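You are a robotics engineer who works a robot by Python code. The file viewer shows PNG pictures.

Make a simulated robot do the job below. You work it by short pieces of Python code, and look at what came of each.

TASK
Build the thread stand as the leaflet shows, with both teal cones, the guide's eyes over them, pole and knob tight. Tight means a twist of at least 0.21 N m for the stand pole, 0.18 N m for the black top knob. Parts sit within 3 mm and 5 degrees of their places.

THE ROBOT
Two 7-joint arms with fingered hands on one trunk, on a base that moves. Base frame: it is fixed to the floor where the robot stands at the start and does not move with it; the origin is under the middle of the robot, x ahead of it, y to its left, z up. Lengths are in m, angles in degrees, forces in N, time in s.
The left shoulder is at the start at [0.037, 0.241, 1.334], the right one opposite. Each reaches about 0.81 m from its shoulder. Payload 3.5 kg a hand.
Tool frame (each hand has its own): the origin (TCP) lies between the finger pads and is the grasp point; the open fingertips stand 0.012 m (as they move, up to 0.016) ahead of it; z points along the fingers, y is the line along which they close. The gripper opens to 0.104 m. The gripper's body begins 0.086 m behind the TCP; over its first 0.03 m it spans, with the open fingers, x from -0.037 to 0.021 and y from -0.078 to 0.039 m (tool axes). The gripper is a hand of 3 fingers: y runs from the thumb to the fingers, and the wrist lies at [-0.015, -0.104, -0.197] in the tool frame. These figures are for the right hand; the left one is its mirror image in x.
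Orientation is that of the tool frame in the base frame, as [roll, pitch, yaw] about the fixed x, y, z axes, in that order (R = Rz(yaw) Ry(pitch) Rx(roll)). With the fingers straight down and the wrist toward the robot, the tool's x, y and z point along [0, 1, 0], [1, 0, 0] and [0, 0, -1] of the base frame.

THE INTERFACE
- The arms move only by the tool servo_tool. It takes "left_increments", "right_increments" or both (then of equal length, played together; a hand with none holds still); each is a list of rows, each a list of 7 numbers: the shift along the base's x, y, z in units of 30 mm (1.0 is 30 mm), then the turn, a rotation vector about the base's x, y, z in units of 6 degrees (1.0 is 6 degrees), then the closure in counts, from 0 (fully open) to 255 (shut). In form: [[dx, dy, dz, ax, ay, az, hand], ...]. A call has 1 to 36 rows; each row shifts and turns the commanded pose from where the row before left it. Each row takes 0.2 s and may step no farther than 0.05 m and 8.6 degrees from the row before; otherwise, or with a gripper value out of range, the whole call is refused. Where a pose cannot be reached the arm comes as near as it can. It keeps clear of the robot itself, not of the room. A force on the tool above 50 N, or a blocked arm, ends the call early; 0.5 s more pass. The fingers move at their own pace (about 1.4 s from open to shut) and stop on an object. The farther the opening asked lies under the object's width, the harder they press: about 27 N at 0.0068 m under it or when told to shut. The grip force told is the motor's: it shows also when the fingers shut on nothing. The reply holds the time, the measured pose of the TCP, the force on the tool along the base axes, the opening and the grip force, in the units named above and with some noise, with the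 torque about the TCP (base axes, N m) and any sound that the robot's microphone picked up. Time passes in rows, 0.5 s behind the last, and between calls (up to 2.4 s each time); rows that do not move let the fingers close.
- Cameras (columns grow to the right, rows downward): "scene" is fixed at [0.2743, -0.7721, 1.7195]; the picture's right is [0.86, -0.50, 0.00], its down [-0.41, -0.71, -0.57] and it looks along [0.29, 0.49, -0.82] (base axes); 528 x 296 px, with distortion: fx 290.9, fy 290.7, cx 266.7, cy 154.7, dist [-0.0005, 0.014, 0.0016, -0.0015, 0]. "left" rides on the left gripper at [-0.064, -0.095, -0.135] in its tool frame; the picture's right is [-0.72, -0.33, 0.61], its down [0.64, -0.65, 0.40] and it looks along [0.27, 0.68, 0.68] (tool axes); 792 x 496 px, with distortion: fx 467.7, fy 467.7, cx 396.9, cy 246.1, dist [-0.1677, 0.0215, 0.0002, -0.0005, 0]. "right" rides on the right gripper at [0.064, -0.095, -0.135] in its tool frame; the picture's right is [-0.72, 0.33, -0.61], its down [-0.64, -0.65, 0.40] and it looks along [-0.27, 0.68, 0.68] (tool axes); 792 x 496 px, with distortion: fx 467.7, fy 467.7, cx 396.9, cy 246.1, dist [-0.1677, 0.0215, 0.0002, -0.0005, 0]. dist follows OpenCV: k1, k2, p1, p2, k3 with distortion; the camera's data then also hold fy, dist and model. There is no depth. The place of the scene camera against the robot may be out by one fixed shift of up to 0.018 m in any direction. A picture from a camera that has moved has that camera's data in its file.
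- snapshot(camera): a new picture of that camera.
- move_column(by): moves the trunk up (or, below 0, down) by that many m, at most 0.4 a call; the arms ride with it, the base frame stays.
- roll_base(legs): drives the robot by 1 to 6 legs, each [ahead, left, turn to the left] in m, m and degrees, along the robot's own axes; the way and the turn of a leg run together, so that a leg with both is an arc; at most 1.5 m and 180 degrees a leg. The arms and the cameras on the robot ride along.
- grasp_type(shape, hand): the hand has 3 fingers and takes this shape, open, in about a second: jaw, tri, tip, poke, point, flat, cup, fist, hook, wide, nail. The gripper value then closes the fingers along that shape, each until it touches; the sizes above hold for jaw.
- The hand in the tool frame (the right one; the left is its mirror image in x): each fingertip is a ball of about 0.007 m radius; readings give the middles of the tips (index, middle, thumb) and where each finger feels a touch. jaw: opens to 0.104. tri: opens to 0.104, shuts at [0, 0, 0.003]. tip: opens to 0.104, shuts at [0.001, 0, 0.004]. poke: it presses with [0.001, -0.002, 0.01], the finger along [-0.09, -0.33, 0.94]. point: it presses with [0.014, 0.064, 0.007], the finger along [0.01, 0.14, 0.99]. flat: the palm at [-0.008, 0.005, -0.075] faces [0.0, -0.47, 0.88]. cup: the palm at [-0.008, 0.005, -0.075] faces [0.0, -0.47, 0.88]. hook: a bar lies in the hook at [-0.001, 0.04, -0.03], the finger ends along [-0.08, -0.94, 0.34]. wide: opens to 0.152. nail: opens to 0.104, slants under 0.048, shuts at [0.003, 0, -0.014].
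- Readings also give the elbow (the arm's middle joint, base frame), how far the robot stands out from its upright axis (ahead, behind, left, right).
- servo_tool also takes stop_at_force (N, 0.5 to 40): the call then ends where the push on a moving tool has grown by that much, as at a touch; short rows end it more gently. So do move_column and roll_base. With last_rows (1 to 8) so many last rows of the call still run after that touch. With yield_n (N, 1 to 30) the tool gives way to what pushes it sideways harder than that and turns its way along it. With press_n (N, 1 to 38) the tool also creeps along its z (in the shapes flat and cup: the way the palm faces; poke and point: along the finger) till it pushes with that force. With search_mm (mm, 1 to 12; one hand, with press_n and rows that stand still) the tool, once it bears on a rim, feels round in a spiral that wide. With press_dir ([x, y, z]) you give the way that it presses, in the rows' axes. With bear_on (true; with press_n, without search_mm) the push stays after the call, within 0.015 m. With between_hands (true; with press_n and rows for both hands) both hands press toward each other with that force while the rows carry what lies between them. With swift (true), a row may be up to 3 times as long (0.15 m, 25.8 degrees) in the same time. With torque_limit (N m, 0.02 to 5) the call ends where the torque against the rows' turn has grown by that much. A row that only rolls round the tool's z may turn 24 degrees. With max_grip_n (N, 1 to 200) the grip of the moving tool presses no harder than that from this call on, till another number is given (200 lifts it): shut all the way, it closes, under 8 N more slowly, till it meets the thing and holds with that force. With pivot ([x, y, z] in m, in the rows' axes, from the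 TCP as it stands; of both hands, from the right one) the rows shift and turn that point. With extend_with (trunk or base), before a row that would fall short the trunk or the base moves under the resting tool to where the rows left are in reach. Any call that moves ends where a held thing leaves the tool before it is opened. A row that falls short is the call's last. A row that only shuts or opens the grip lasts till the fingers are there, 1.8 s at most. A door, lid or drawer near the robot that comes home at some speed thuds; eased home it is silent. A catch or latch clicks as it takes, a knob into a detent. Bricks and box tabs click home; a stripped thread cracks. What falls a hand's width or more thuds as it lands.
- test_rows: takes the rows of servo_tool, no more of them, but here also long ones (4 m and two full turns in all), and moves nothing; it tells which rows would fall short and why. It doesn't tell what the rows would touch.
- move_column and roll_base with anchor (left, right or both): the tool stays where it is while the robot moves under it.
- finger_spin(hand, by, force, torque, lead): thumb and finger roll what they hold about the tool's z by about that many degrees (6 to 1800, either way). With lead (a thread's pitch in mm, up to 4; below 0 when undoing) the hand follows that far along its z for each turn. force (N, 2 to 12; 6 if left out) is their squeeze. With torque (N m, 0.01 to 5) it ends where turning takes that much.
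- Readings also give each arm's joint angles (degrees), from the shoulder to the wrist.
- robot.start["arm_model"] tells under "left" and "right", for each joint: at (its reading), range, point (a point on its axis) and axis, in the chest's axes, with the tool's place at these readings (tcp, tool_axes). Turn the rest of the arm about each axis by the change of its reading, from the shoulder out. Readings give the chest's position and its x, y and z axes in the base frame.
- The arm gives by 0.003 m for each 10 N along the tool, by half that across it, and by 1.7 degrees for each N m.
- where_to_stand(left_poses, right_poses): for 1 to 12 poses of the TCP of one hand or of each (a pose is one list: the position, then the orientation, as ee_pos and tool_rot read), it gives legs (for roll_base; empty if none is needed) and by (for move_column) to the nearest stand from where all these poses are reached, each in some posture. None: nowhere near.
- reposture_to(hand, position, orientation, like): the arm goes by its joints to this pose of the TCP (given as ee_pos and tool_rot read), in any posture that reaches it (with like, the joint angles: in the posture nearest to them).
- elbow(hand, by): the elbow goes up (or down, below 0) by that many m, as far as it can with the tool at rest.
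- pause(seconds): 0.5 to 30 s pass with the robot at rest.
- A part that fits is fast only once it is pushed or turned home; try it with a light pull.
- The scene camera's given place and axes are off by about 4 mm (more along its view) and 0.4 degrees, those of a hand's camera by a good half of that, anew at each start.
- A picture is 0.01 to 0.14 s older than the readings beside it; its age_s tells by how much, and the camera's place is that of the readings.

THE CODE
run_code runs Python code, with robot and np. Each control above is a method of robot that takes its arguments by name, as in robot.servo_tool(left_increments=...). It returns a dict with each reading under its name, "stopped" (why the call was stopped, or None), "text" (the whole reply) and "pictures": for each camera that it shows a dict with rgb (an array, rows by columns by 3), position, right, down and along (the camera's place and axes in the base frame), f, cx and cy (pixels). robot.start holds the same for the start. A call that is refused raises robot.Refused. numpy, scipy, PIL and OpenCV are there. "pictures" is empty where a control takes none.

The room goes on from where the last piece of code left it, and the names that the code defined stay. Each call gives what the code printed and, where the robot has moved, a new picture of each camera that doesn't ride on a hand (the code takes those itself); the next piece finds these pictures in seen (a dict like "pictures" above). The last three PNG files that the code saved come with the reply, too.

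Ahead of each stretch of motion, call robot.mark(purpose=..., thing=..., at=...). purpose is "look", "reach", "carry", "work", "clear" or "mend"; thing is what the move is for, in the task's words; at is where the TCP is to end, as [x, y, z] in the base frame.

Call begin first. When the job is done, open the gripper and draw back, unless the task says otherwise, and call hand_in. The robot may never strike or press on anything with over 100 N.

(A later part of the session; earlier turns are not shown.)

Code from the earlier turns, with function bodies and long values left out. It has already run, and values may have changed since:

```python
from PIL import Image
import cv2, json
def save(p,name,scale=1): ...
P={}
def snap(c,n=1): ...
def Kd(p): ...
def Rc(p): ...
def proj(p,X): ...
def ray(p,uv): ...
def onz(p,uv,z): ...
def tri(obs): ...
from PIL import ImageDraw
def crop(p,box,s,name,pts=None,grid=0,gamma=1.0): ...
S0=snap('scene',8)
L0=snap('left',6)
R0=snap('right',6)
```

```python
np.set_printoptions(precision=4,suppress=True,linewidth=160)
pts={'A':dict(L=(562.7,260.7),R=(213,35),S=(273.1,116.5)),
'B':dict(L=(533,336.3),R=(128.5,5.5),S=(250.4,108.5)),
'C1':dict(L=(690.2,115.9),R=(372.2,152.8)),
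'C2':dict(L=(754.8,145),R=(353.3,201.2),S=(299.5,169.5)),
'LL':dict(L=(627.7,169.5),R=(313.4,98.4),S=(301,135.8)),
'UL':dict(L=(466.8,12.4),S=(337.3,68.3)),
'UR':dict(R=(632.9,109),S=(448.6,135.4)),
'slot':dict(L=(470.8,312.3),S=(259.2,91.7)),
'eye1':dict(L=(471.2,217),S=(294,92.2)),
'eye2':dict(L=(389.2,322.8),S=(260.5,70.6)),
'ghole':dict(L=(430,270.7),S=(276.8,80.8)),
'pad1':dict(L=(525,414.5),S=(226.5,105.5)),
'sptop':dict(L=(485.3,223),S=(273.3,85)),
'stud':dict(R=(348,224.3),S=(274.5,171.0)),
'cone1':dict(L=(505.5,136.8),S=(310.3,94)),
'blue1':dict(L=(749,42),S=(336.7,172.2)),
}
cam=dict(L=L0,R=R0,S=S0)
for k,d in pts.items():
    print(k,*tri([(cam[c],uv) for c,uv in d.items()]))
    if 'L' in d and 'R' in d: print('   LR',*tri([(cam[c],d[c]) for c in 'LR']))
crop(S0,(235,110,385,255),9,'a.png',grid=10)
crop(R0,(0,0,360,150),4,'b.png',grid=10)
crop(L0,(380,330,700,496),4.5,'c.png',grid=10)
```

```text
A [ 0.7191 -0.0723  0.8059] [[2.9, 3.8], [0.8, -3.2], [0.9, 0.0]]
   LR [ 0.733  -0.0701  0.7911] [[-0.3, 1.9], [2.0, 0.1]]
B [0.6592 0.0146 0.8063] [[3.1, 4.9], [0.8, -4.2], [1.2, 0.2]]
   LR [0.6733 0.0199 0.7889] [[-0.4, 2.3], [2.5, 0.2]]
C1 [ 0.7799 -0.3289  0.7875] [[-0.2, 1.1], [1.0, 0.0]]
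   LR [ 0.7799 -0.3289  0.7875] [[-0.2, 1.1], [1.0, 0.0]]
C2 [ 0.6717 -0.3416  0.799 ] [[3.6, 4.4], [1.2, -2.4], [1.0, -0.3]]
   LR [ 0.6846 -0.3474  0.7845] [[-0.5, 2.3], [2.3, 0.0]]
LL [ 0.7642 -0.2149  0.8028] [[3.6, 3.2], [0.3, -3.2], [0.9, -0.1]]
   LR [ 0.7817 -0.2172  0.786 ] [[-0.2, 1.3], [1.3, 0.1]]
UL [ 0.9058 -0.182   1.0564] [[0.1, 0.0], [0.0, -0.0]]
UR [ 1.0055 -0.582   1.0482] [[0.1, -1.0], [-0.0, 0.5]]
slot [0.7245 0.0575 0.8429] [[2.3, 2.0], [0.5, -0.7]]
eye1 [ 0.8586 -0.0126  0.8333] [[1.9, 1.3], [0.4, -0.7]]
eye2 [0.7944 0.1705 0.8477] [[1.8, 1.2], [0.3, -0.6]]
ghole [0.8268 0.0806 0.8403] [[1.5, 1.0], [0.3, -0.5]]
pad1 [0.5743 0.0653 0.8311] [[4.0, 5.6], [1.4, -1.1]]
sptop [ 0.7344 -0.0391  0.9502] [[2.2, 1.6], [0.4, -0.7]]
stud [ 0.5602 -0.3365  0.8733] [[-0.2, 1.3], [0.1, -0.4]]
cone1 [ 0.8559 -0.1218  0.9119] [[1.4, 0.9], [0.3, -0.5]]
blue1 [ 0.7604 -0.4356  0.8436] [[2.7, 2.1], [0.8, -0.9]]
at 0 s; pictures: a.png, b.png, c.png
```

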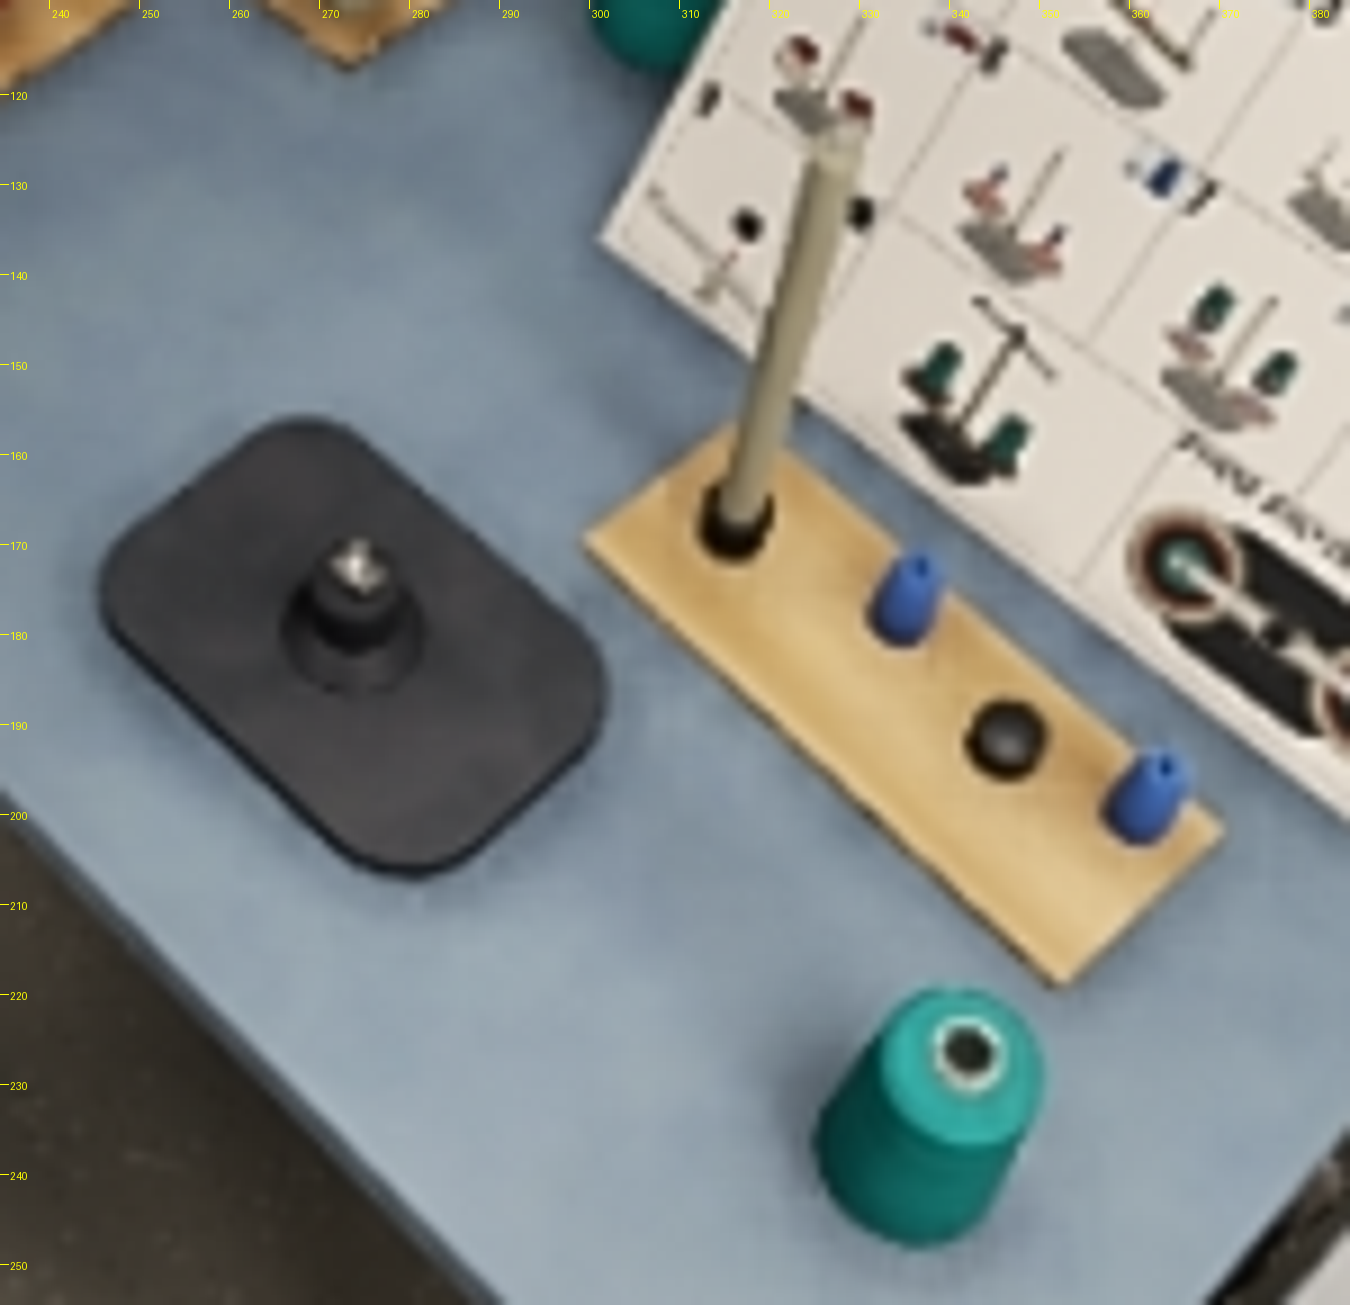

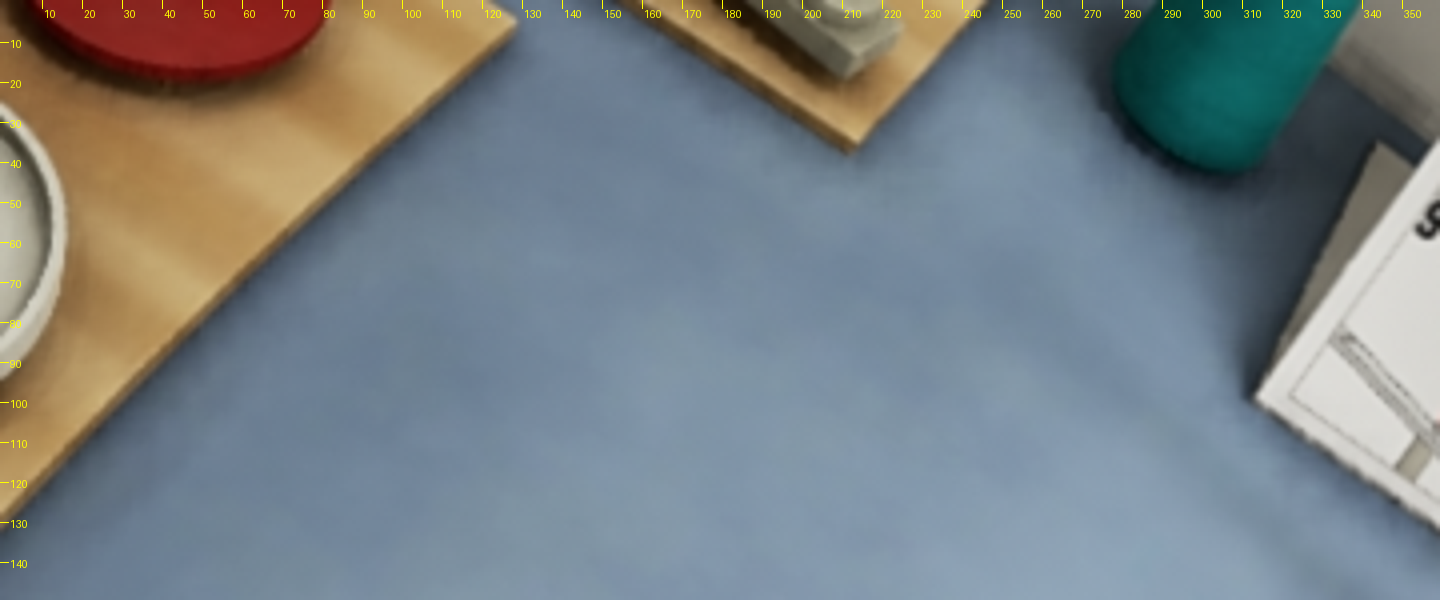

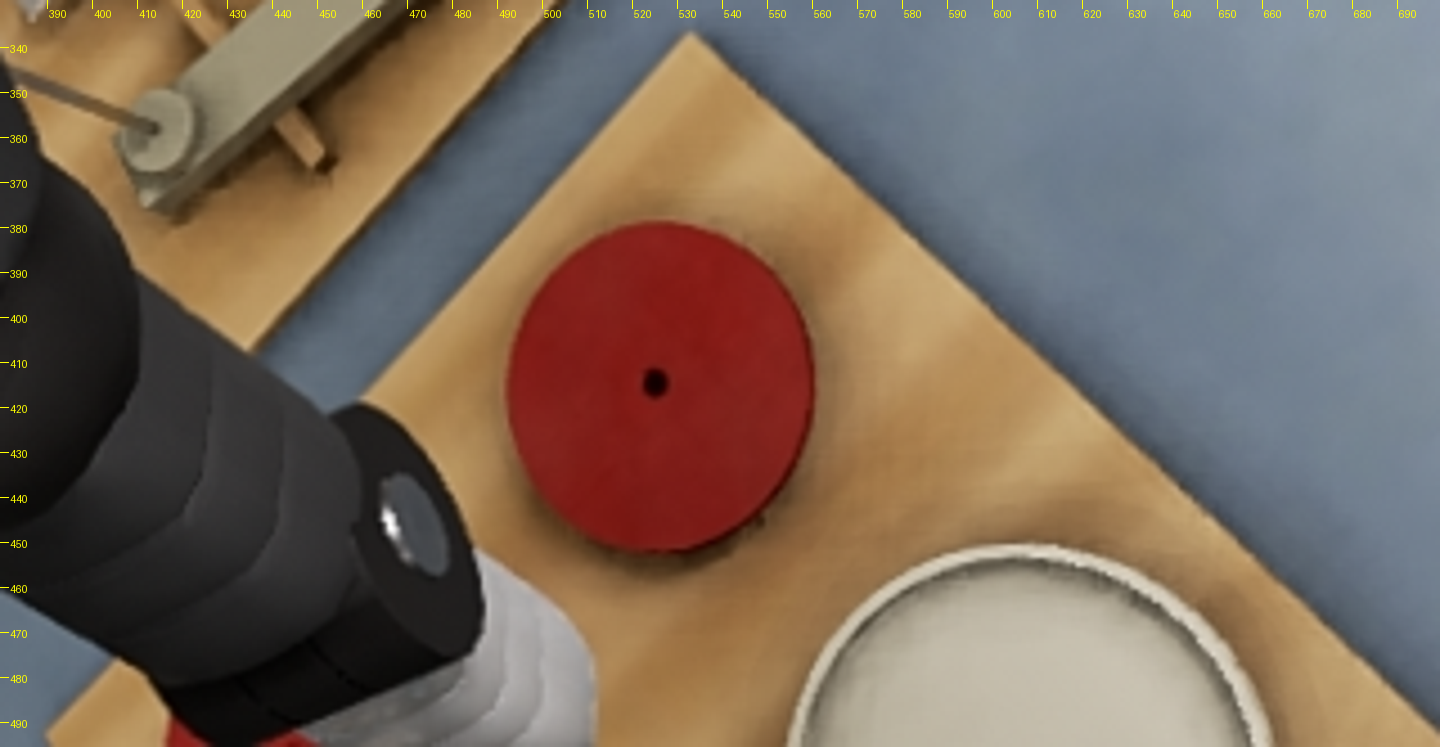

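```python
from scipy.spatial.transform import Rotation as Rot
def Rrpy(r): return Rot.from_euler('xyz',r,degrees=True).as_matrix()
def rpy(R): return Rot.from_matrix(R).as_euler('xyz',degrees=True)
r=robot.snapshot(camera='left'); print(r.keys()); print(r['text'])
st=robot.start
def tips(st,h):
    return np.array(st[h+'_ee_pos'])+np.array(st[h+'_fingertips'])@Rrpy(st[h+'_tool_rot']).T
tl,tr=tips(st,'left'),tips(st,'right')
print(proj(S0,tl),proj(S0,tr),proj(L0,tl),proj(R0,tr),sep='\n')
a=crop(S0,(165,10,235,60),10,None,proj(S0,tl),10);b=crop(S0,(165,130,235,180),10,None,proj(S0,tr),10)
im=Image.new('RGB',(1400,500));im.paste(a,(0,0));im.paste(b,(700,0));im.save('a.png')
a=crop(L0,(320,180,420,280),7,None,proj(L0,tl),10);b=crop(R0,(375,180,475,280),7,None,proj(R0,tr),10)
im=Image.new('RGB',(1400,700));im.paste(a,(0,0));im.paste(b,(700,0));im.save('b.png')
```

```text
dict_keys(['stopped', 'text', 'taken', 'pictures'])
taken
[[224.0602  36.9798]
 [222.0949  34.7522]
 [186.0808  47.9787]]
[[222.9948 153.9668]
 [226.2182 158.4007]
 [183.3739 174.0274]]
[[382.6957 225.8918]
 [360.1623 249.362 ]
 [486.2689 478.319 ]]
[[412.7532 234.5119]
 [437.9122 257.0293]
 [311.8528 491.8493]]
at 0 s; pictures: a.png, b.png
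```

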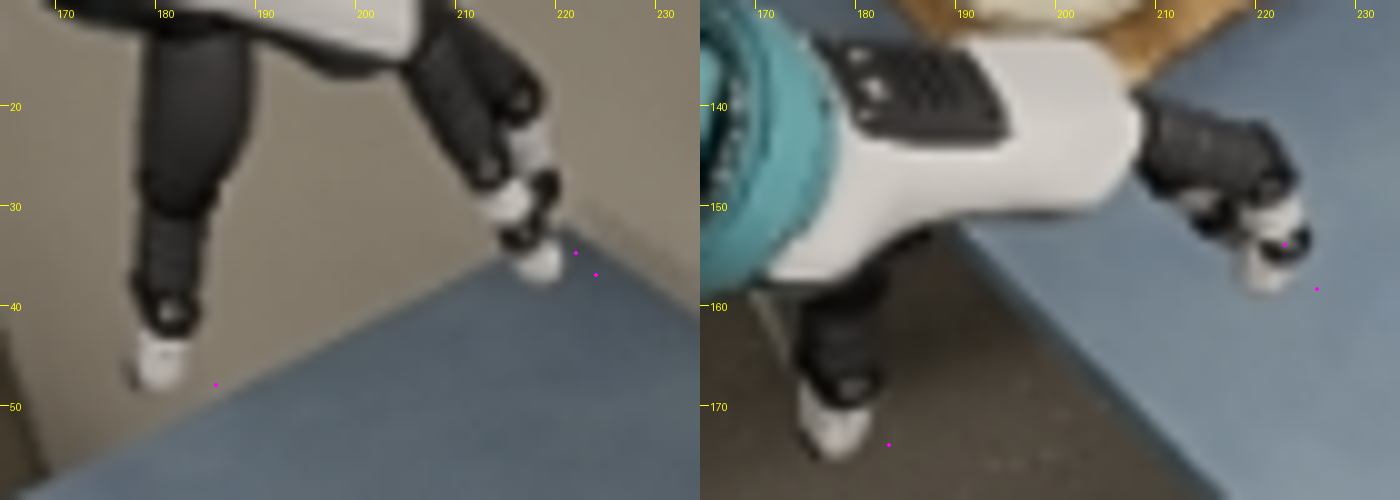

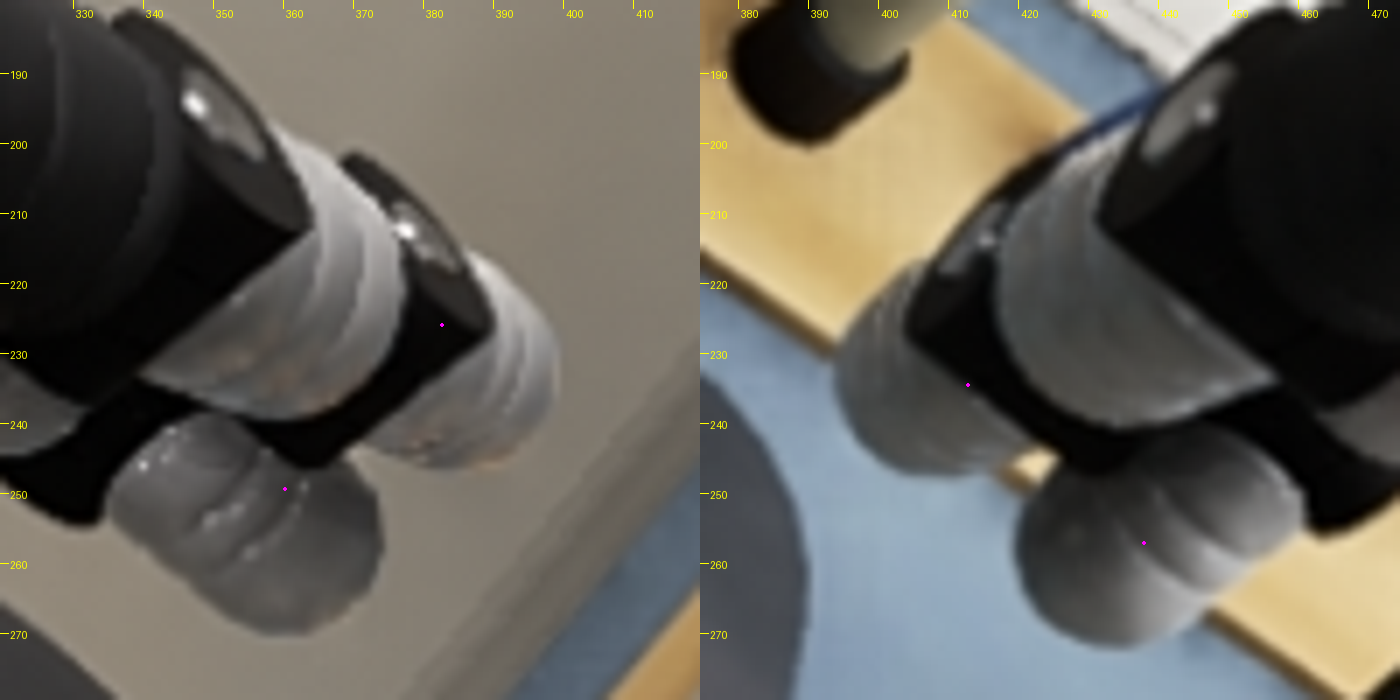

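```python
for i in range(3):
    for c in ['left','right']:
        p=robot.snapshot(camera=c)['pictures'][c]; print(c,p['position'],p['along'],p['right'])
for i in range(3):
    r=robot.pause(seconds=0.5)
    print(r['left_ee_pos'],r['left_tool_rot'],r['right_ee_pos'],r['right_tool_rot'],r['robot x, y, heading'],r['left_fingertips'])
    for c in ['left','right']:
        p=robot.snapshot(camera=c)['pictures'][c]; print(c,p['position'],p['along'],p['right'])
print(r['text'])
```

```text
left [ 0.4046 -0.0894  1.3455] [ 0.6835  0.2693 -0.6786] [-0.3253 -0.7198 -0.6133]
right [ 0.2498 -0.2623  1.2061] [ 0.6835 -0.2658 -0.6798] [ 0.3291 -0.7192  0.612 ]
left [ 0.4046 -0.0894  1.3455] [ 0.6835  0.2693 -0.6786] [-0.3253 -0.7198 -0.6133]
right [ 0.2498 -0.2623  1.2061] [ 0.6835 -0.2658 -0.6798] [ 0.3291 -0.7192  0.612 ]
left [ 0.4046 -0.0894  1.3455] [ 0.6835  0.2693 -0.6786] [-0.3253 -0.7198 -0.6133]
right [ 0.2498 -0.2623  1.2061] [ 0.6835 -0.2658 -0.6798] [ 0.3291 -0.7192  0.612 ]
[0.5012, -0.0264, 1.21] [180.0, 0.0, 90.0] [0.3432, -0.3264, 1.0717] [-179.9, 0.1, 90.1] [0.0022, 0.0031, 0.1] [[-0.0064, 0.0584, 0.0025], [0.0102, 0.0595, 0.0048], [-0.0007, -0.0591, 0.0021]]
left [ 0.4046 -0.0893  1.3455] [ 0.6835  0.2694 -0.6785] [-0.3252 -0.7197 -0.6134]
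right [ 0.2498 -0.2623  1.2061] [ 0.6835 -0.2658 -0.6798] [ 0.3291 -0.7191  0.612 ]
[0.5012, -0.0264, 1.21] [180.0, 0.0, 90.0] [0.3432, -0.3264, 1.0717] [-179.9, 0.1, 90.1] [0.0022, 0.0031, 0.1] [[-0.0064, 0.0584, 0.0025], [0.0102, 0.0595, 0.0048], [-0.0007, -0.0591, 0.0021]]
left [ 0.4046 -0.0894  1.3455] [ 0.6835  0.2694 -0.6785] [-0.3252 -0.7198 -0.6133]
right [ 0.2498 -0.2623  1.2061] [ 0.6835 -0.2658 -0.6798] [ 0.3291 -0.7192  0.612 ]
[0.5012, -0.0264, 1.21] [180.0, 0.0, 90.0] [0.3432, -0.3264, 1.0717] [-179.9, 0.1, 90.1] [0.0022, 0.0031, 0.1] [[-0.0064, 0.0584, 0.0025], [0.0102, 0.0595, 0.0048], [-0.0007, -0.0591, 0.0021]]
left [ 0.4046 -0.0894  1.3455] [ 0.6835  0.2693 -0.6786] [-0.3253 -0.7198 -0.6133]
right [ 0.2498 -0.2623  1.2061] [ 0.6835 -0.2658 -0.6798] [ 0.3291 -0.7191  0.612 ]
t: 1.5
left_ee_pos: [0.5012, -0.0264, 1.21]
left_tool_rot: [180.0, 0.0, 90.0]
left_contact_force: [0.4, -0.2, -0.2]
left_mean force: [-0.06, 0.3, 0.26]
left_ft_torque: [0.01, 0.0, 0.0]
left_finger_gap: 0.1035
left_grasp_force: 0.0
left_shape: jaw
left_fingertips: [[-0.0064, 0.0584, 0.0025], [0.0102, 0.0595, 0.0048], [-0.0007, -0.0591, 0.0021]]
left_joint angles: [71.2, -3.3, -49.1, 91.9, 23.3, -113.9, 55.4]
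left_elbow: [0.3239, 0.1999, 1.2435]
right_ee_pos: [0.3432, -0.3264, 1.0717]
right_tool_rot: [-179.9, 0.1, 90.1]
right_contact_force: [-0.1, -0.6, 0.6]
right_mean force: [-0.27, -0.01, 0.12]
right_ft_torque: [0.0, -0.02, -0.01]
right_finger_gap: 0.1034
right_grasp_force: 0.0
right_shape: jaw
right_fingertips: [[0.0059, 0.0572, 0.003], [-0.011, 0.0586, 0.0041], [-0.0004, -0.059, 0.002]]
right_joint angles: [-8.1, 49.1, 12.4, 143.8, 41.0, -89.6, 31.7]
right_elbow: [0.0234, -0.4731, 1.1389]
trunk travel left (down, up): [-0.429, 0.325]
robot x, y, heading: [0.0022, 0.0031, 0.1]
stands out: [0.578, 0.24, 0.302, 0.55]
chest position: [0.0179, 0.0001, 1.3357]
chest axes: [[0.9989, 0.0, -0.0475], [0.0, 1.0, 0.0], [0.0475, 0.0, 0.9989]]
at 2 s; pictures: scene
```

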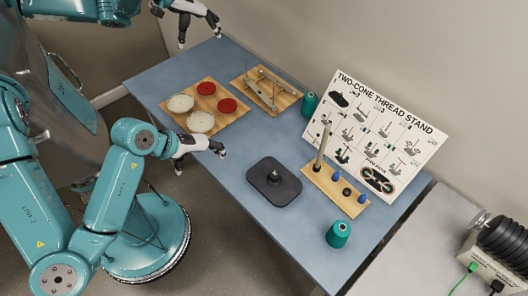

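```python
def Tof(r,h): return np.array(r[h+'_ee_pos'],float),Rrpy(r[h+'_tool_rot'])
REP={}
for h,p in (('left',L0),('right',R0)):
    t,R=Tof(st,h)
    REP[h]=(R.T@(p['position']-t),Rc(p)@R)
    print(h,REP[h][0],'\n',REP[h][1])
def orth(R):
    u,s,vt=np.linalg.svd(R); return u@vt
NOM={'left':(np.array([-.064,-.095,-.135]),orth(np.array([[-.72,-.33,.61],[.64,-.65,.40],[.27,.68,.68]]))),
     'right':(np.array([.064,-.095,-.135]),orth(np.array([[-.72,.33,-.61],[-.64,-.65,.40],[-.27,.68,.68]])))}
for h in NOM: print(h,NOM[h][1],np.degrees(Rot.from_matrix(REP[h][1]@NOM[h][1].T).as_rotvec()))
def edges(p):
    g=cv2.cvtColor(np.clip(p['rgb'],0,255).astype(np.uint8),cv2.COLOR_RGB2GRAY)
    return cv2.Canny(g,30,80)
eL=edges(L0); eR=edges(R0)
M=np.float32([[-1,0,2*396.9],[0,1,0]])
eRf=cv2.warpAffine(eR,M,(792,496))
im=np.zeros((496,792,3),np.uint8); im[...,0]=eL; im[...,1]=eRf
Image.fromarray(im[120:,:540]).resize((1620,1128),Image.NEAREST).save('a.png')
```

```text
left [-0.063  -0.0966 -0.1355] 
 [[-0.7198 -0.3253  0.6133]
 [ 0.6398 -0.6535  0.4043]
 [ 0.2693  0.6834  0.6785]]
right [ 0.064  -0.0935 -0.1343] 
 [[-0.7208  0.3268 -0.6113]
 [-0.6402 -0.652   0.4063]
 [-0.2658  0.6842  0.6791]]
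left [[-0.7189 -0.3295  0.612 ]
 [ 0.6413 -0.6539  0.4013]
 [ 0.268   0.681   0.6814]] [-0.1086  0.2008  0.159 ]
right [[-0.7189  0.3295 -0.612 ]
 [-0.6413 -0.6539  0.4013]
 [-0.268   0.681   0.6814]] [-0.2517 -0.0518 -0.1841]
at 2 s; pictures: a.png
```

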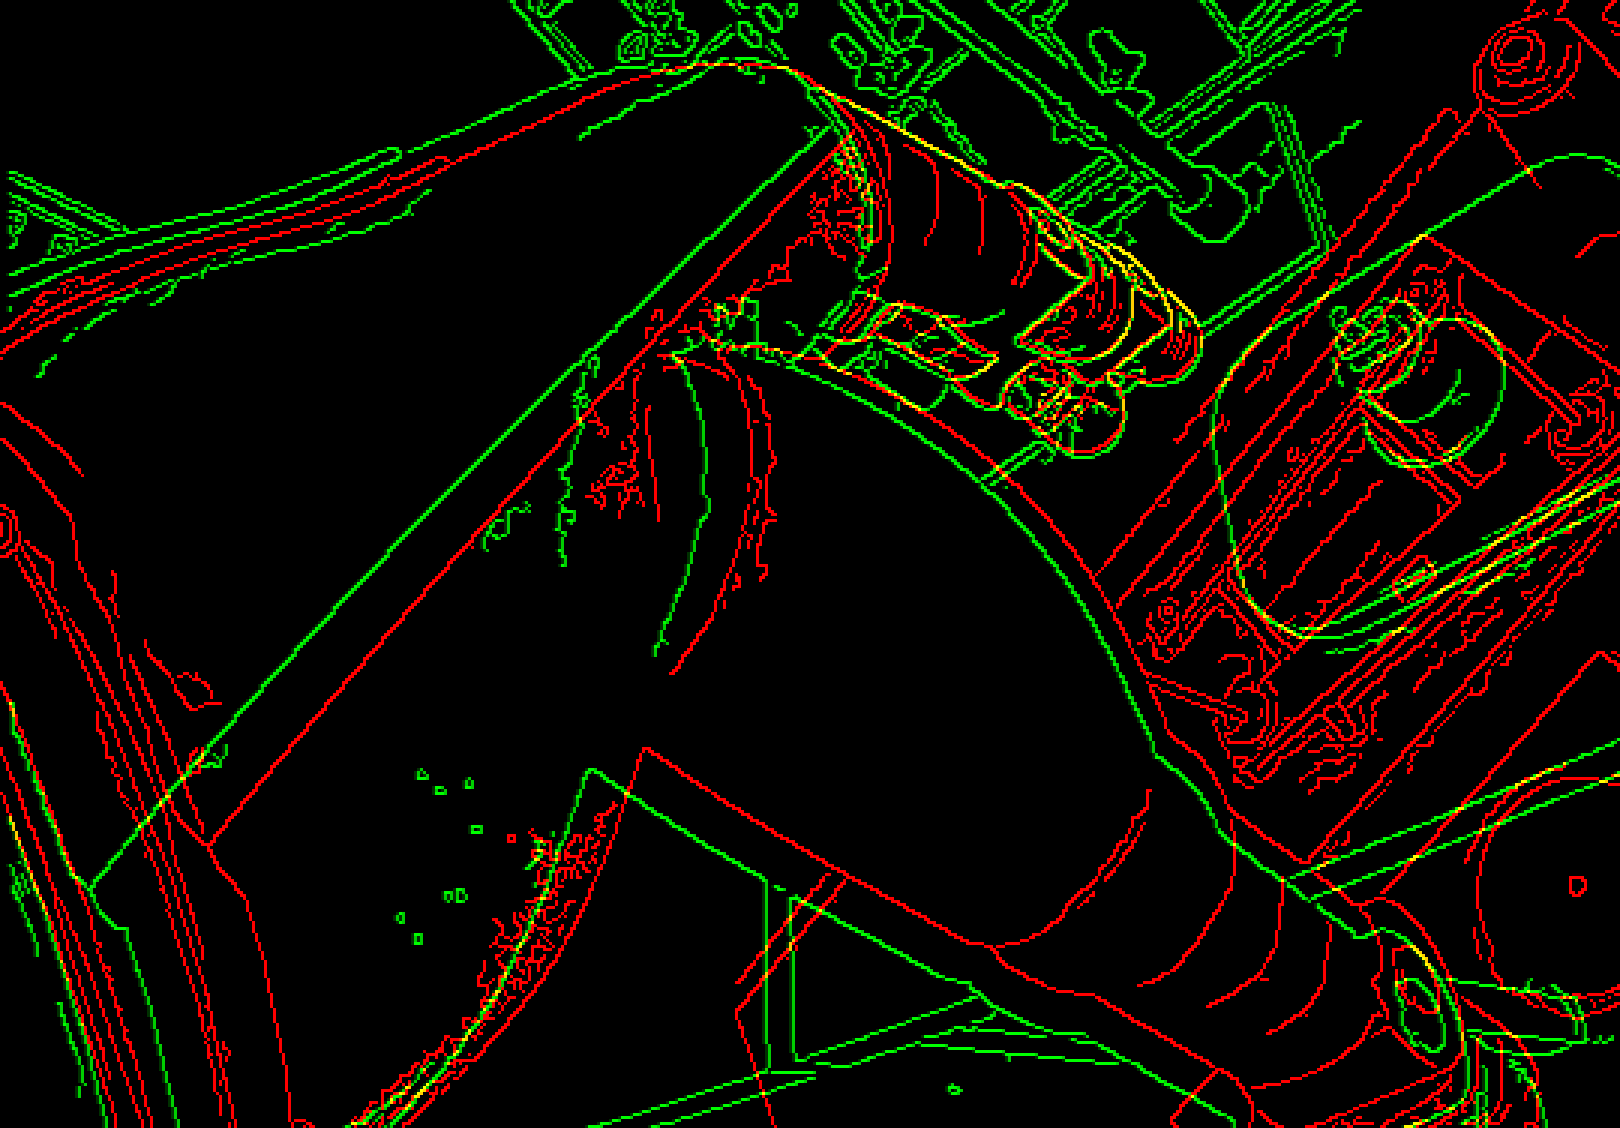

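```python
from scipy.optimize import least_squares
CAL={c:np.zeros(6) for c in ['left','right','scene']}
def cor(p,c=None):
    c=CAL[p['cam']] if c is None else c
    q=dict(p); R=Rc(p)
    q['position']=p['position']+R.T@c[:3]
    R2=Rot.from_rotvec(c[3:]).as_matrix()@R
    q['right'],q['down'],q['along']=R2
    return q
_snap=snap
def snap(c,n=1):
    p=_snap(c,n); p['cam']=c; return p
L0['cam']='left';R0['cam']='right';S0['cam']='scene'
IM={'L0':L0,'R0':R0,'S0':S0}
OBS=[]  # (point name, image, uv, sigma)
pts['A']['R']=(212.7,35.3); pts['B']['R']=(128.3,4.5); pts['A']['L']=(562.3,260.3)
for k,d in pts.items():
    for c,uv in d.items(): OBS.append((k,c+'0',uv,0.5 if c=='S' else 0.6))
FIX=[(tl[0],'L0',(384.3,231.5),1.5),(tl[1],'L0',(359.8,255.6),1.5),(tr[0],'R0',(408.8,232.5),1.5),(tr[1],'R0',(434.3,257.3),1.5),
     (tl[2],'S0',(180.3,46.3),.7),(tl[0],'S0',(218.3,35.5),.7),(tr[2],'S0',(178,172.8),.7),(tr[1],'S0',(221.2,156.3),.7)]
SAMEZ=[['A','B','C1','C2'],['eye1','eye2','ghole']]
def pj(p,X):
    Y=Rc(p)@(X-p['position']); x,y=Y[:2]/Y[2]; k1,k2,p1,p2,k3=p['dist']; r2=x*x+y*y
    f=1+k1*r2+k2*r2*r2
    return np.array([p['f']*(x*f+2*p1*x*y+p2*(r2+2*x*x))+p['cx'],p['fy']*(y*f+p1*(r2+2*y*y)+2*p2*x*y)+p['cy']])
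PT={}
EXTRA=[]
def BA(verbose=True):
    names=sorted({o[0] for o in OBS})
    for n in names:
        if n not in PT:
            ob=[(cor(IM[o[1]]),o[2]) for o in OBS if o[0]==n]
            PT[n]=tri(ob)[0] if len(ob)>1 else onz(ob[0][0],ob[0][1],0.8)
    cs=['left','right','scene']
    x0=np.r_[np.concatenate([CAL[c] for c in cs]),np.concatenate([PT[n] for n in names])]
    def res(x):
        C={c:x[6*i:6*i+6] for i,c in enumerate(cs)}; X={n:x[18+3*i:21+3*i] for i,n in enumerate(names)}
        Q={k:cor(p,C[p['cam']]) for k,p in IM.items()}
        r=[(pj(Q[i],X[n])-uv)/s for n,i,uv,s in OBS]+[(pj(Q[i],Y)-uv)/s for Y,i,uv,s in FIX]
        for g in SAMEZ: z=np.array([X[n][2] for n in g]); r.append((z-z.mean())/0.0005)
        for f in EXTRA: r.append(np.atleast_1d(f(X)))
        for c in cs: r.append(C[c]/(np.r_[[.011]*3,[.006]*3] if c=='scene' else np.r_[[.002]*3,[.004]*3]))
        return np.concatenate(r)
    s=least_squares(res,x0,x_scale=0.001,loss='soft_l1',f_scale=2)
    for i,c in enumerate(cs): CAL[c]=s.x[6*i:6*i+6]
    sd=np.sqrt(np.diag(np.linalg.pinv(s.jac.T@s.jac)))
    for i,n in enumerate(names): PT[n]=s.x[18+3*i:21+3*i]
    for c in cs: print(c,CAL[c][:3]*1000,np.degrees(CAL[c][3:]))
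    if verbose:
        for i,n in enumerate(names): print(n,PT[n],'sd',np.round(sd[18+3*i:21+3*i]*1000,1),[(o[1],np.round(pj(cor(IM[o[1]]),PT[n])-o[2],1).tolist()) for o in OBS if o[0]==n])
        print([(i,np.round(pj(cor(IM[i]),Y)-uv,1).tolist()) for Y,i,uv,s_ in FIX])
    print('cost',s.cost)
BA()
```

```text
left [-0.43   -2.8193 -1.711 ] [ 0.1421 -0.0542 -0.2435]
right [0.8521 0.0315 2.8883] [ 0.1036 -0.3044 -0.0711]
scene [ 6.4994  3.6526 -0.3269] [ 0.0642 -0.5726 -0.2062]
A [ 0.7376 -0.0723  0.7874] sd [3.  1.6 3.5] [('L0', [-0.1, 0.3]), ('R0', [0.3, -0.0]), ('S0', [-0.0, 0.2])]
B [0.6763 0.0183 0.7874] sd [2.7 2.  3.5] [('L0', [-0.3, 0.2]), ('R0', [0.2, 0.2]), ('S0', [-0.1, 0.1])]
C1 [ 0.7804 -0.3321  0.7874] sd [3.5 1.6 3.5] [('L0', [-0.0, -0.5]), ('R0', [-0.5, 0.1])]
C2 [ 0.6833 -0.3495  0.7873] sd [2.8 1.5 3.5] [('L0', [0.1, 0.6]), ('R0', [0.9, -0.3]), ('S0', [-0.2, 0.1])]
LL [ 0.7819 -0.2202  0.7866] sd [3.5 1.4 3.9] [('L0', [0.2, -0.3]), ('R0', [-0.4, -0.3]), ('S0', [0.3, 0.2])]
UL [ 0.9272 -0.1878  1.0445] sd [4.  1.5 2.5] [('L0', [-0.1, -0.1]), ('S0', [-0.1, 0.2])]
UR [ 1.0206 -0.5944  1.0455] sd [5.2 2.5 3.2] [('R0', [-0.0, 0.1]), ('S0', [0.0, -0.2])]
blue1 [ 0.7732 -0.4464  0.8309] sd [3.3 2.1 3.7] [('L0', [-0.0, -0.0]), ('S0', [-0.0, 0.0])]
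cone1 [ 0.8792 -0.1242  0.8926] sd [4.3 1.5 3.9] [('L0', [-0.0, -0.0]), ('S0', [-0.0, 0.1])]
eye1 [ 0.8864 -0.0085  0.8071] sd [5.2 2.3 5.2] [('L0', [0.1, 0.0]), ('S0', [0.0, -0.2])]
eye2 [0.831  0.1937 0.8071] sd [4.8 4.  5.2] [('L0', [0.1, 0.1]), ('S0', [0.2, -0.1])]
ghole [0.8586 0.0926 0.8071] sd [5.  3.1 5.2] [('L0', [-0.0, 0.0]), ('S0', [0.0, 0.1])]
pad1 [0.5926 0.0754 0.801 ] sd [3.  2.9 6.4] [('L0', [0.1, 0.1]), ('S0', [0.3, -0.2])]
slot [0.7502 0.0679 0.811 ] sd [4.4 2.9 6.1] [('L0', [-0.0, -0.0]), ('S0', [-0.1, 0.1])]
sptop [ 0.7571 -0.0364  0.9285] sd [3.6 1.6 3.8] [('L0', [0.0, 0.0]), ('S0', [0.1, -0.1])]
stud [ 0.576  -0.3427  0.8602] sd [2.5 1.2 2.9] [('R0', [-0.0, 0.2]), ('S0', [0.1, -0.5])]
[('L0', [-1.1, -0.5]), ('L0', [1.1, -1.4]), ('R0', [-0.2, 0.9]), ('R0', [-0.2, -1.1]), ('S0', [-0.0, 0.1]), ('S0', [0.2, -0.1]), ('S0', [-0.2, -0.1]), ('S0', [-0.3, 0.6])]
cost 12.783888103850023
at 2 s; pictures: none, as the robot has not moved
```

```python
def projv(p,X):
    X=np.asarray(X,float); Y=(X-p['position'])@Rc(p).T
    x=Y[...,0]/Y[...,2]; y=Y[...,1]/Y[...,2]; k1,k2,p1,p2,k3=p['dist']; r2=x*x+y*y; f=1+k1*r2+k2*r2*r2
    return np.stack([p['f']*(x*f+2*p1*x*y+p2*(r2+2*x*x))+p['cx'],p['fy']*(y*f+p1*(r2+2*y*y)+2*p2*x*y)+p['cy']],-1)
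def top(p,xr,yr,z,res,name=None,grid=0.02,gamma=1,pts=None):
    # picture: up=+x, left=+y
    q=cor(p); xs=np.arange(xr[1],xr[0],-res); ys=np.arange(yr[1],yr[0],-res)
    X=np.stack(list(np.meshgrid(xs,ys,indexing='ij'))+[np.full((len(xs),len(ys)),z)],-1)
    uv=projv(q,X).astype(np.float32)
    a=cv2.remap(np.asarray(p['rgb'],np.float32),uv[...,0],uv[...,1],cv2.INTER_CUBIC)
    a=255*(np.clip(a,0,255)/255)**gamma
    im=Image.fromarray(a.astype(np.uint8)); d=ImageDraw.Draw(im)
    for x in np.arange(np.ceil(xr[0]/grid)*grid,xr[1],grid):
        v=(xr[1]-x)/res; d.line([(0,v),(8,v)],fill=(255,255,0)); d.text((10,v-5),'%.3f'%x,fill=(255,255,0))
        for y in np.arange(np.ceil(yr[0]/grid)*grid,yr[1],grid):
            u=(yr[1]-y)/res; d.point((u,v),fill=(255,255,0))
    for y in np.arange(np.ceil(yr[0]/grid)*grid,yr[1],grid):
        u=(yr[1]-y)/res; d.line([(u,0),(u,8)],fill=(255,255,0)); d.text((u-14,10),'%.3f'%y,fill=(255,255,0))
    if pts is not None:
        for P_ in np.atleast_2d(pts):
            u=(yr[1]-P_[1])/res; v=(xr[1]-P_[0])/res; d.ellipse([u-1.5,v-1.5,u+1.5,v+1.5],fill=(255,0,255))
    if name: im.save(name)
    return im
top(S0,(0.3,1.1),(-0.85,0.5),0.787,0.0009,'a.png',0.05)
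top(L0,(0.68,0.91),(-0.08,0.23),0.811,0.00022,'b.png')
top(R0,(0.48,0.67),(-0.46,-0.22),0.797,0.0002,'c.png',gamma=0.7)
```

```text
at 2 s; pictures: a.png, b.png, c.png
```

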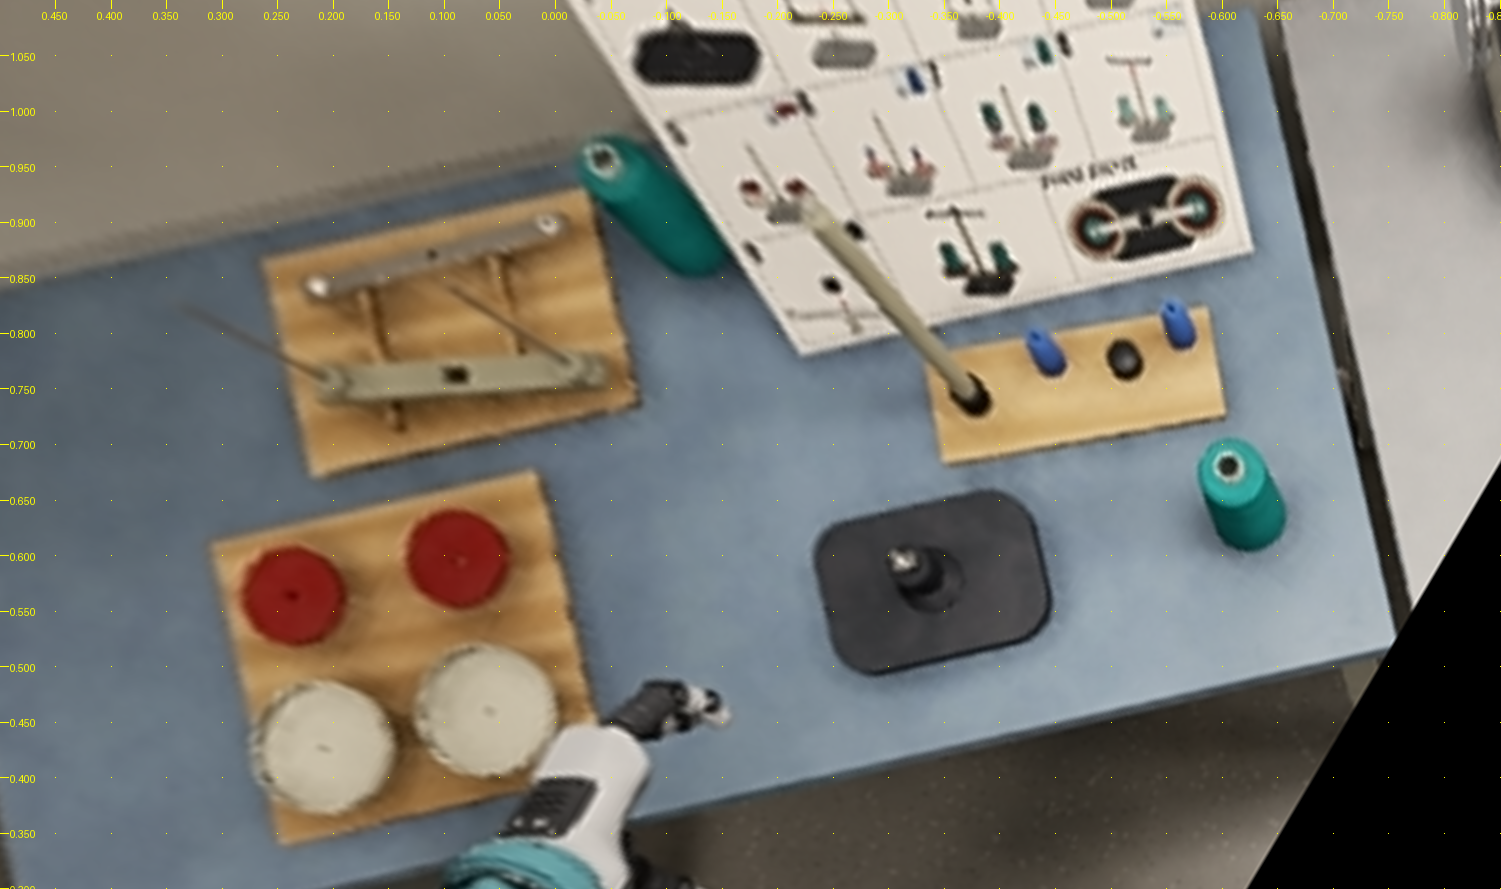

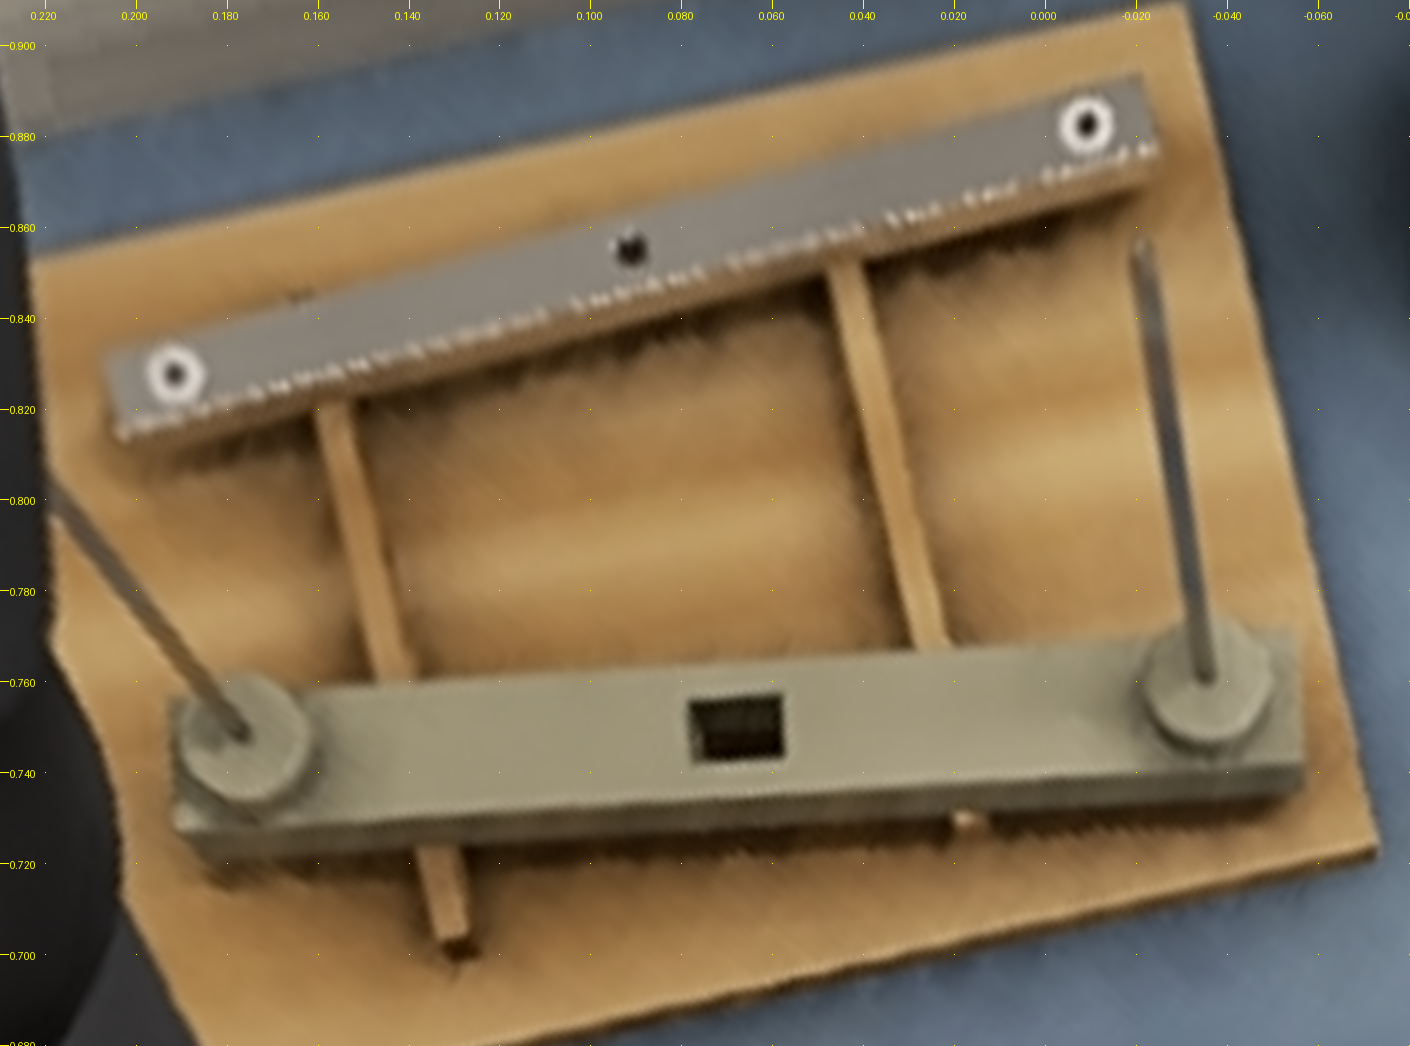

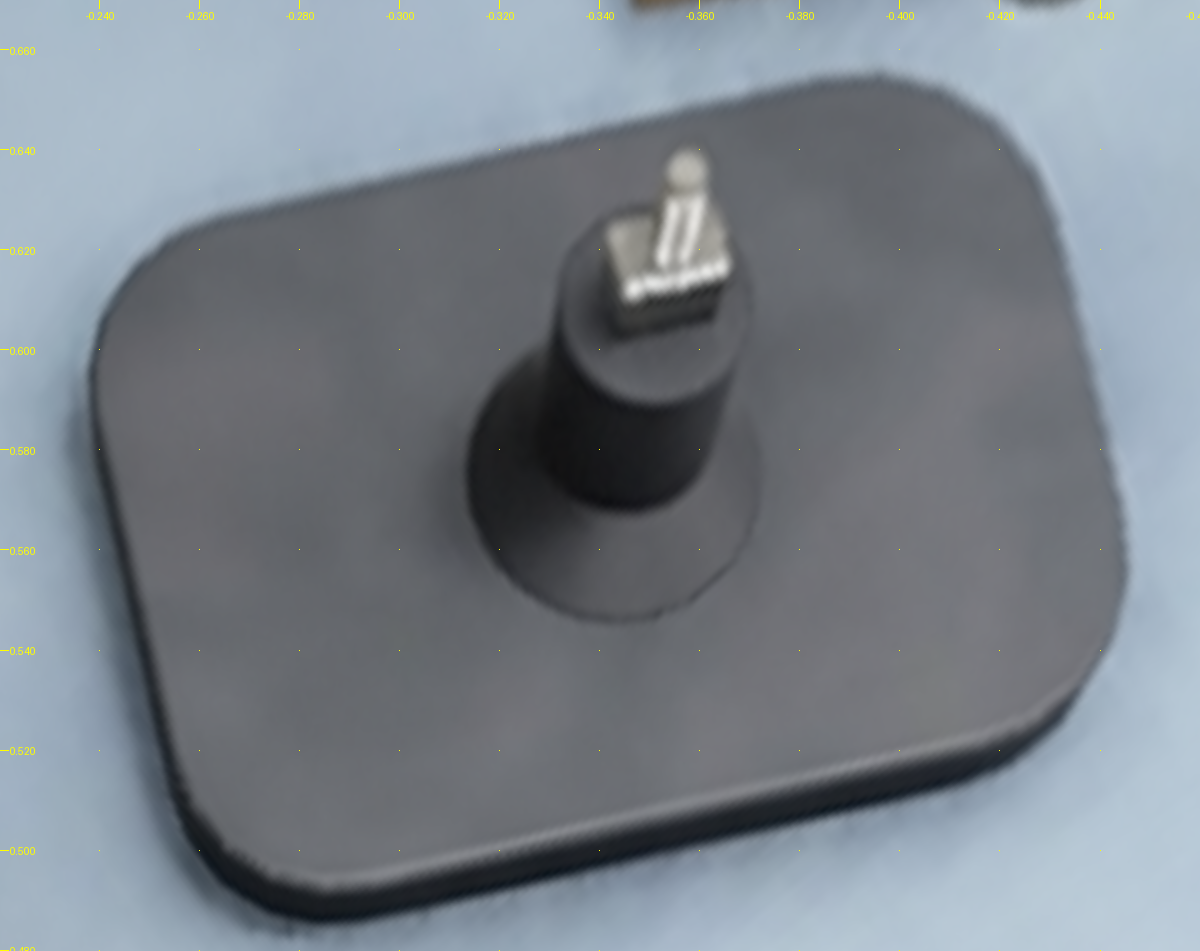

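```python
def D(x,y,z,a=0): return [x,y,z,180,0,90+a]
def wts(name,**k):
    try:
        r=robot.where_to_stand(**k); print(name,{a:b for a,b in r.items() if a not in('pictures','stopped')})
    except Exception as e: print(name,'ERR',e)
wts('cross',left_poses=[D(.75,.068,.805,3)])
wts('guide',left_poses=[D(.86,.09,.805,15)])
wts('cross+place',left_poses=[D(.75,.03,.805,3),D(.568,-.305,.845,11.5),D(.568,-.305,.89,11.5)])
wts('cross+place+R',left_poses=[D(.75,.03,.805,3),D(.568,-.305,.845,11.5),D(.568,-.305,.89,11.5)],right_poses=[D(.74,-.38,1.02,11.5),D(.5755,-.3435,1.09,11.5)])
wts('all',left_poses=[D(.75,.03,.805,3),D(.568,-.305,.845,11.5),D(.42,.2,.81,12),D(.555,.225,.8,12),D(.555,-.24,.98,12),D(.88,-.124,.87,12),D(.86,.09,.805,15),D(.568,-.305,1.1,11.5)],
   right_poses=[D(.74,-.38,1.02,11.5),D(.5755,-.3435,1.09,11.5),D(.455,.055,.81,30),D(.593,.075,.8,30),D(.79,-.56,.81,12),D(.63,-.63,.87,12),D(.596,-.446,.98,12)])
wts('all-far',left_poses=[D(.75,.03,.805,3),D(.568,-.305,.845,11.5),D(.42,.2,.81,12),D(.555,.225,.8,12),D(.555,-.24,.98,12),D(.568,-.305,1.1,11.5)],
   right_poses=[D(.74,-.38,1.02,11.5),D(.5755,-.3435,1.09,11.5),D(.455,.055,.81,30),D(.593,.075,.8,30),D(.79,-.56,.81,12),D(.63,-.63,.87,12),D(.596,-.446,.98,12)])
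r=robot.test_rows(left_increments=[[(.75-.5012)/.03,(.068+.0264)/.03,(.805-1.21)/.03,0,0,.5,0]]); print(r['text'])
```

```text
cross {'text': 'legs: [[0.15, 0.0, 0.0]]\nby: -0.2', 'legs': [[0.15, 0.0, 0.0]], 'by': -0.2}
guide {'text': 'legs: [[0.225, -0.075, 0.0]]\nby: -0.2', 'legs': [[0.225, -0.075, 0.0]], 'by': -0.2}
cross+place {'text': 'legs: [[0.15, -0.15, 0.0]]\nby: -0.2', 'legs': [[0.15, -0.15, 0.0]], 'by': -0.2}
cross+place+R {'text': 'legs: [[0.15, -0.15, 0.0]]\nby: -0.2', 'legs': [[0.15, -0.15, 0.0]], 'by': -0.2}
all {'text': 'legs: None\nby: None', 'legs': None, 'by': None}
all-far {'text': 'legs: None\nby: None', 'legs': None, 'by': None}
left hand would fall short: row 1 (row 1: the arm is stretched; short by 0.177 m and 1.0 degrees; the last pose is in reach with the trunk moved by -0.35 m; with extend_with the robot looks for a place from which the rows are in reach)
left fingertips at the last pose, as now bent (base frame): [[0.809, 0.066, 0.803], [0.809, 0.083, 0.802], [0.691, 0.066, 0.804]]
at 2 s; pictures: scene
```

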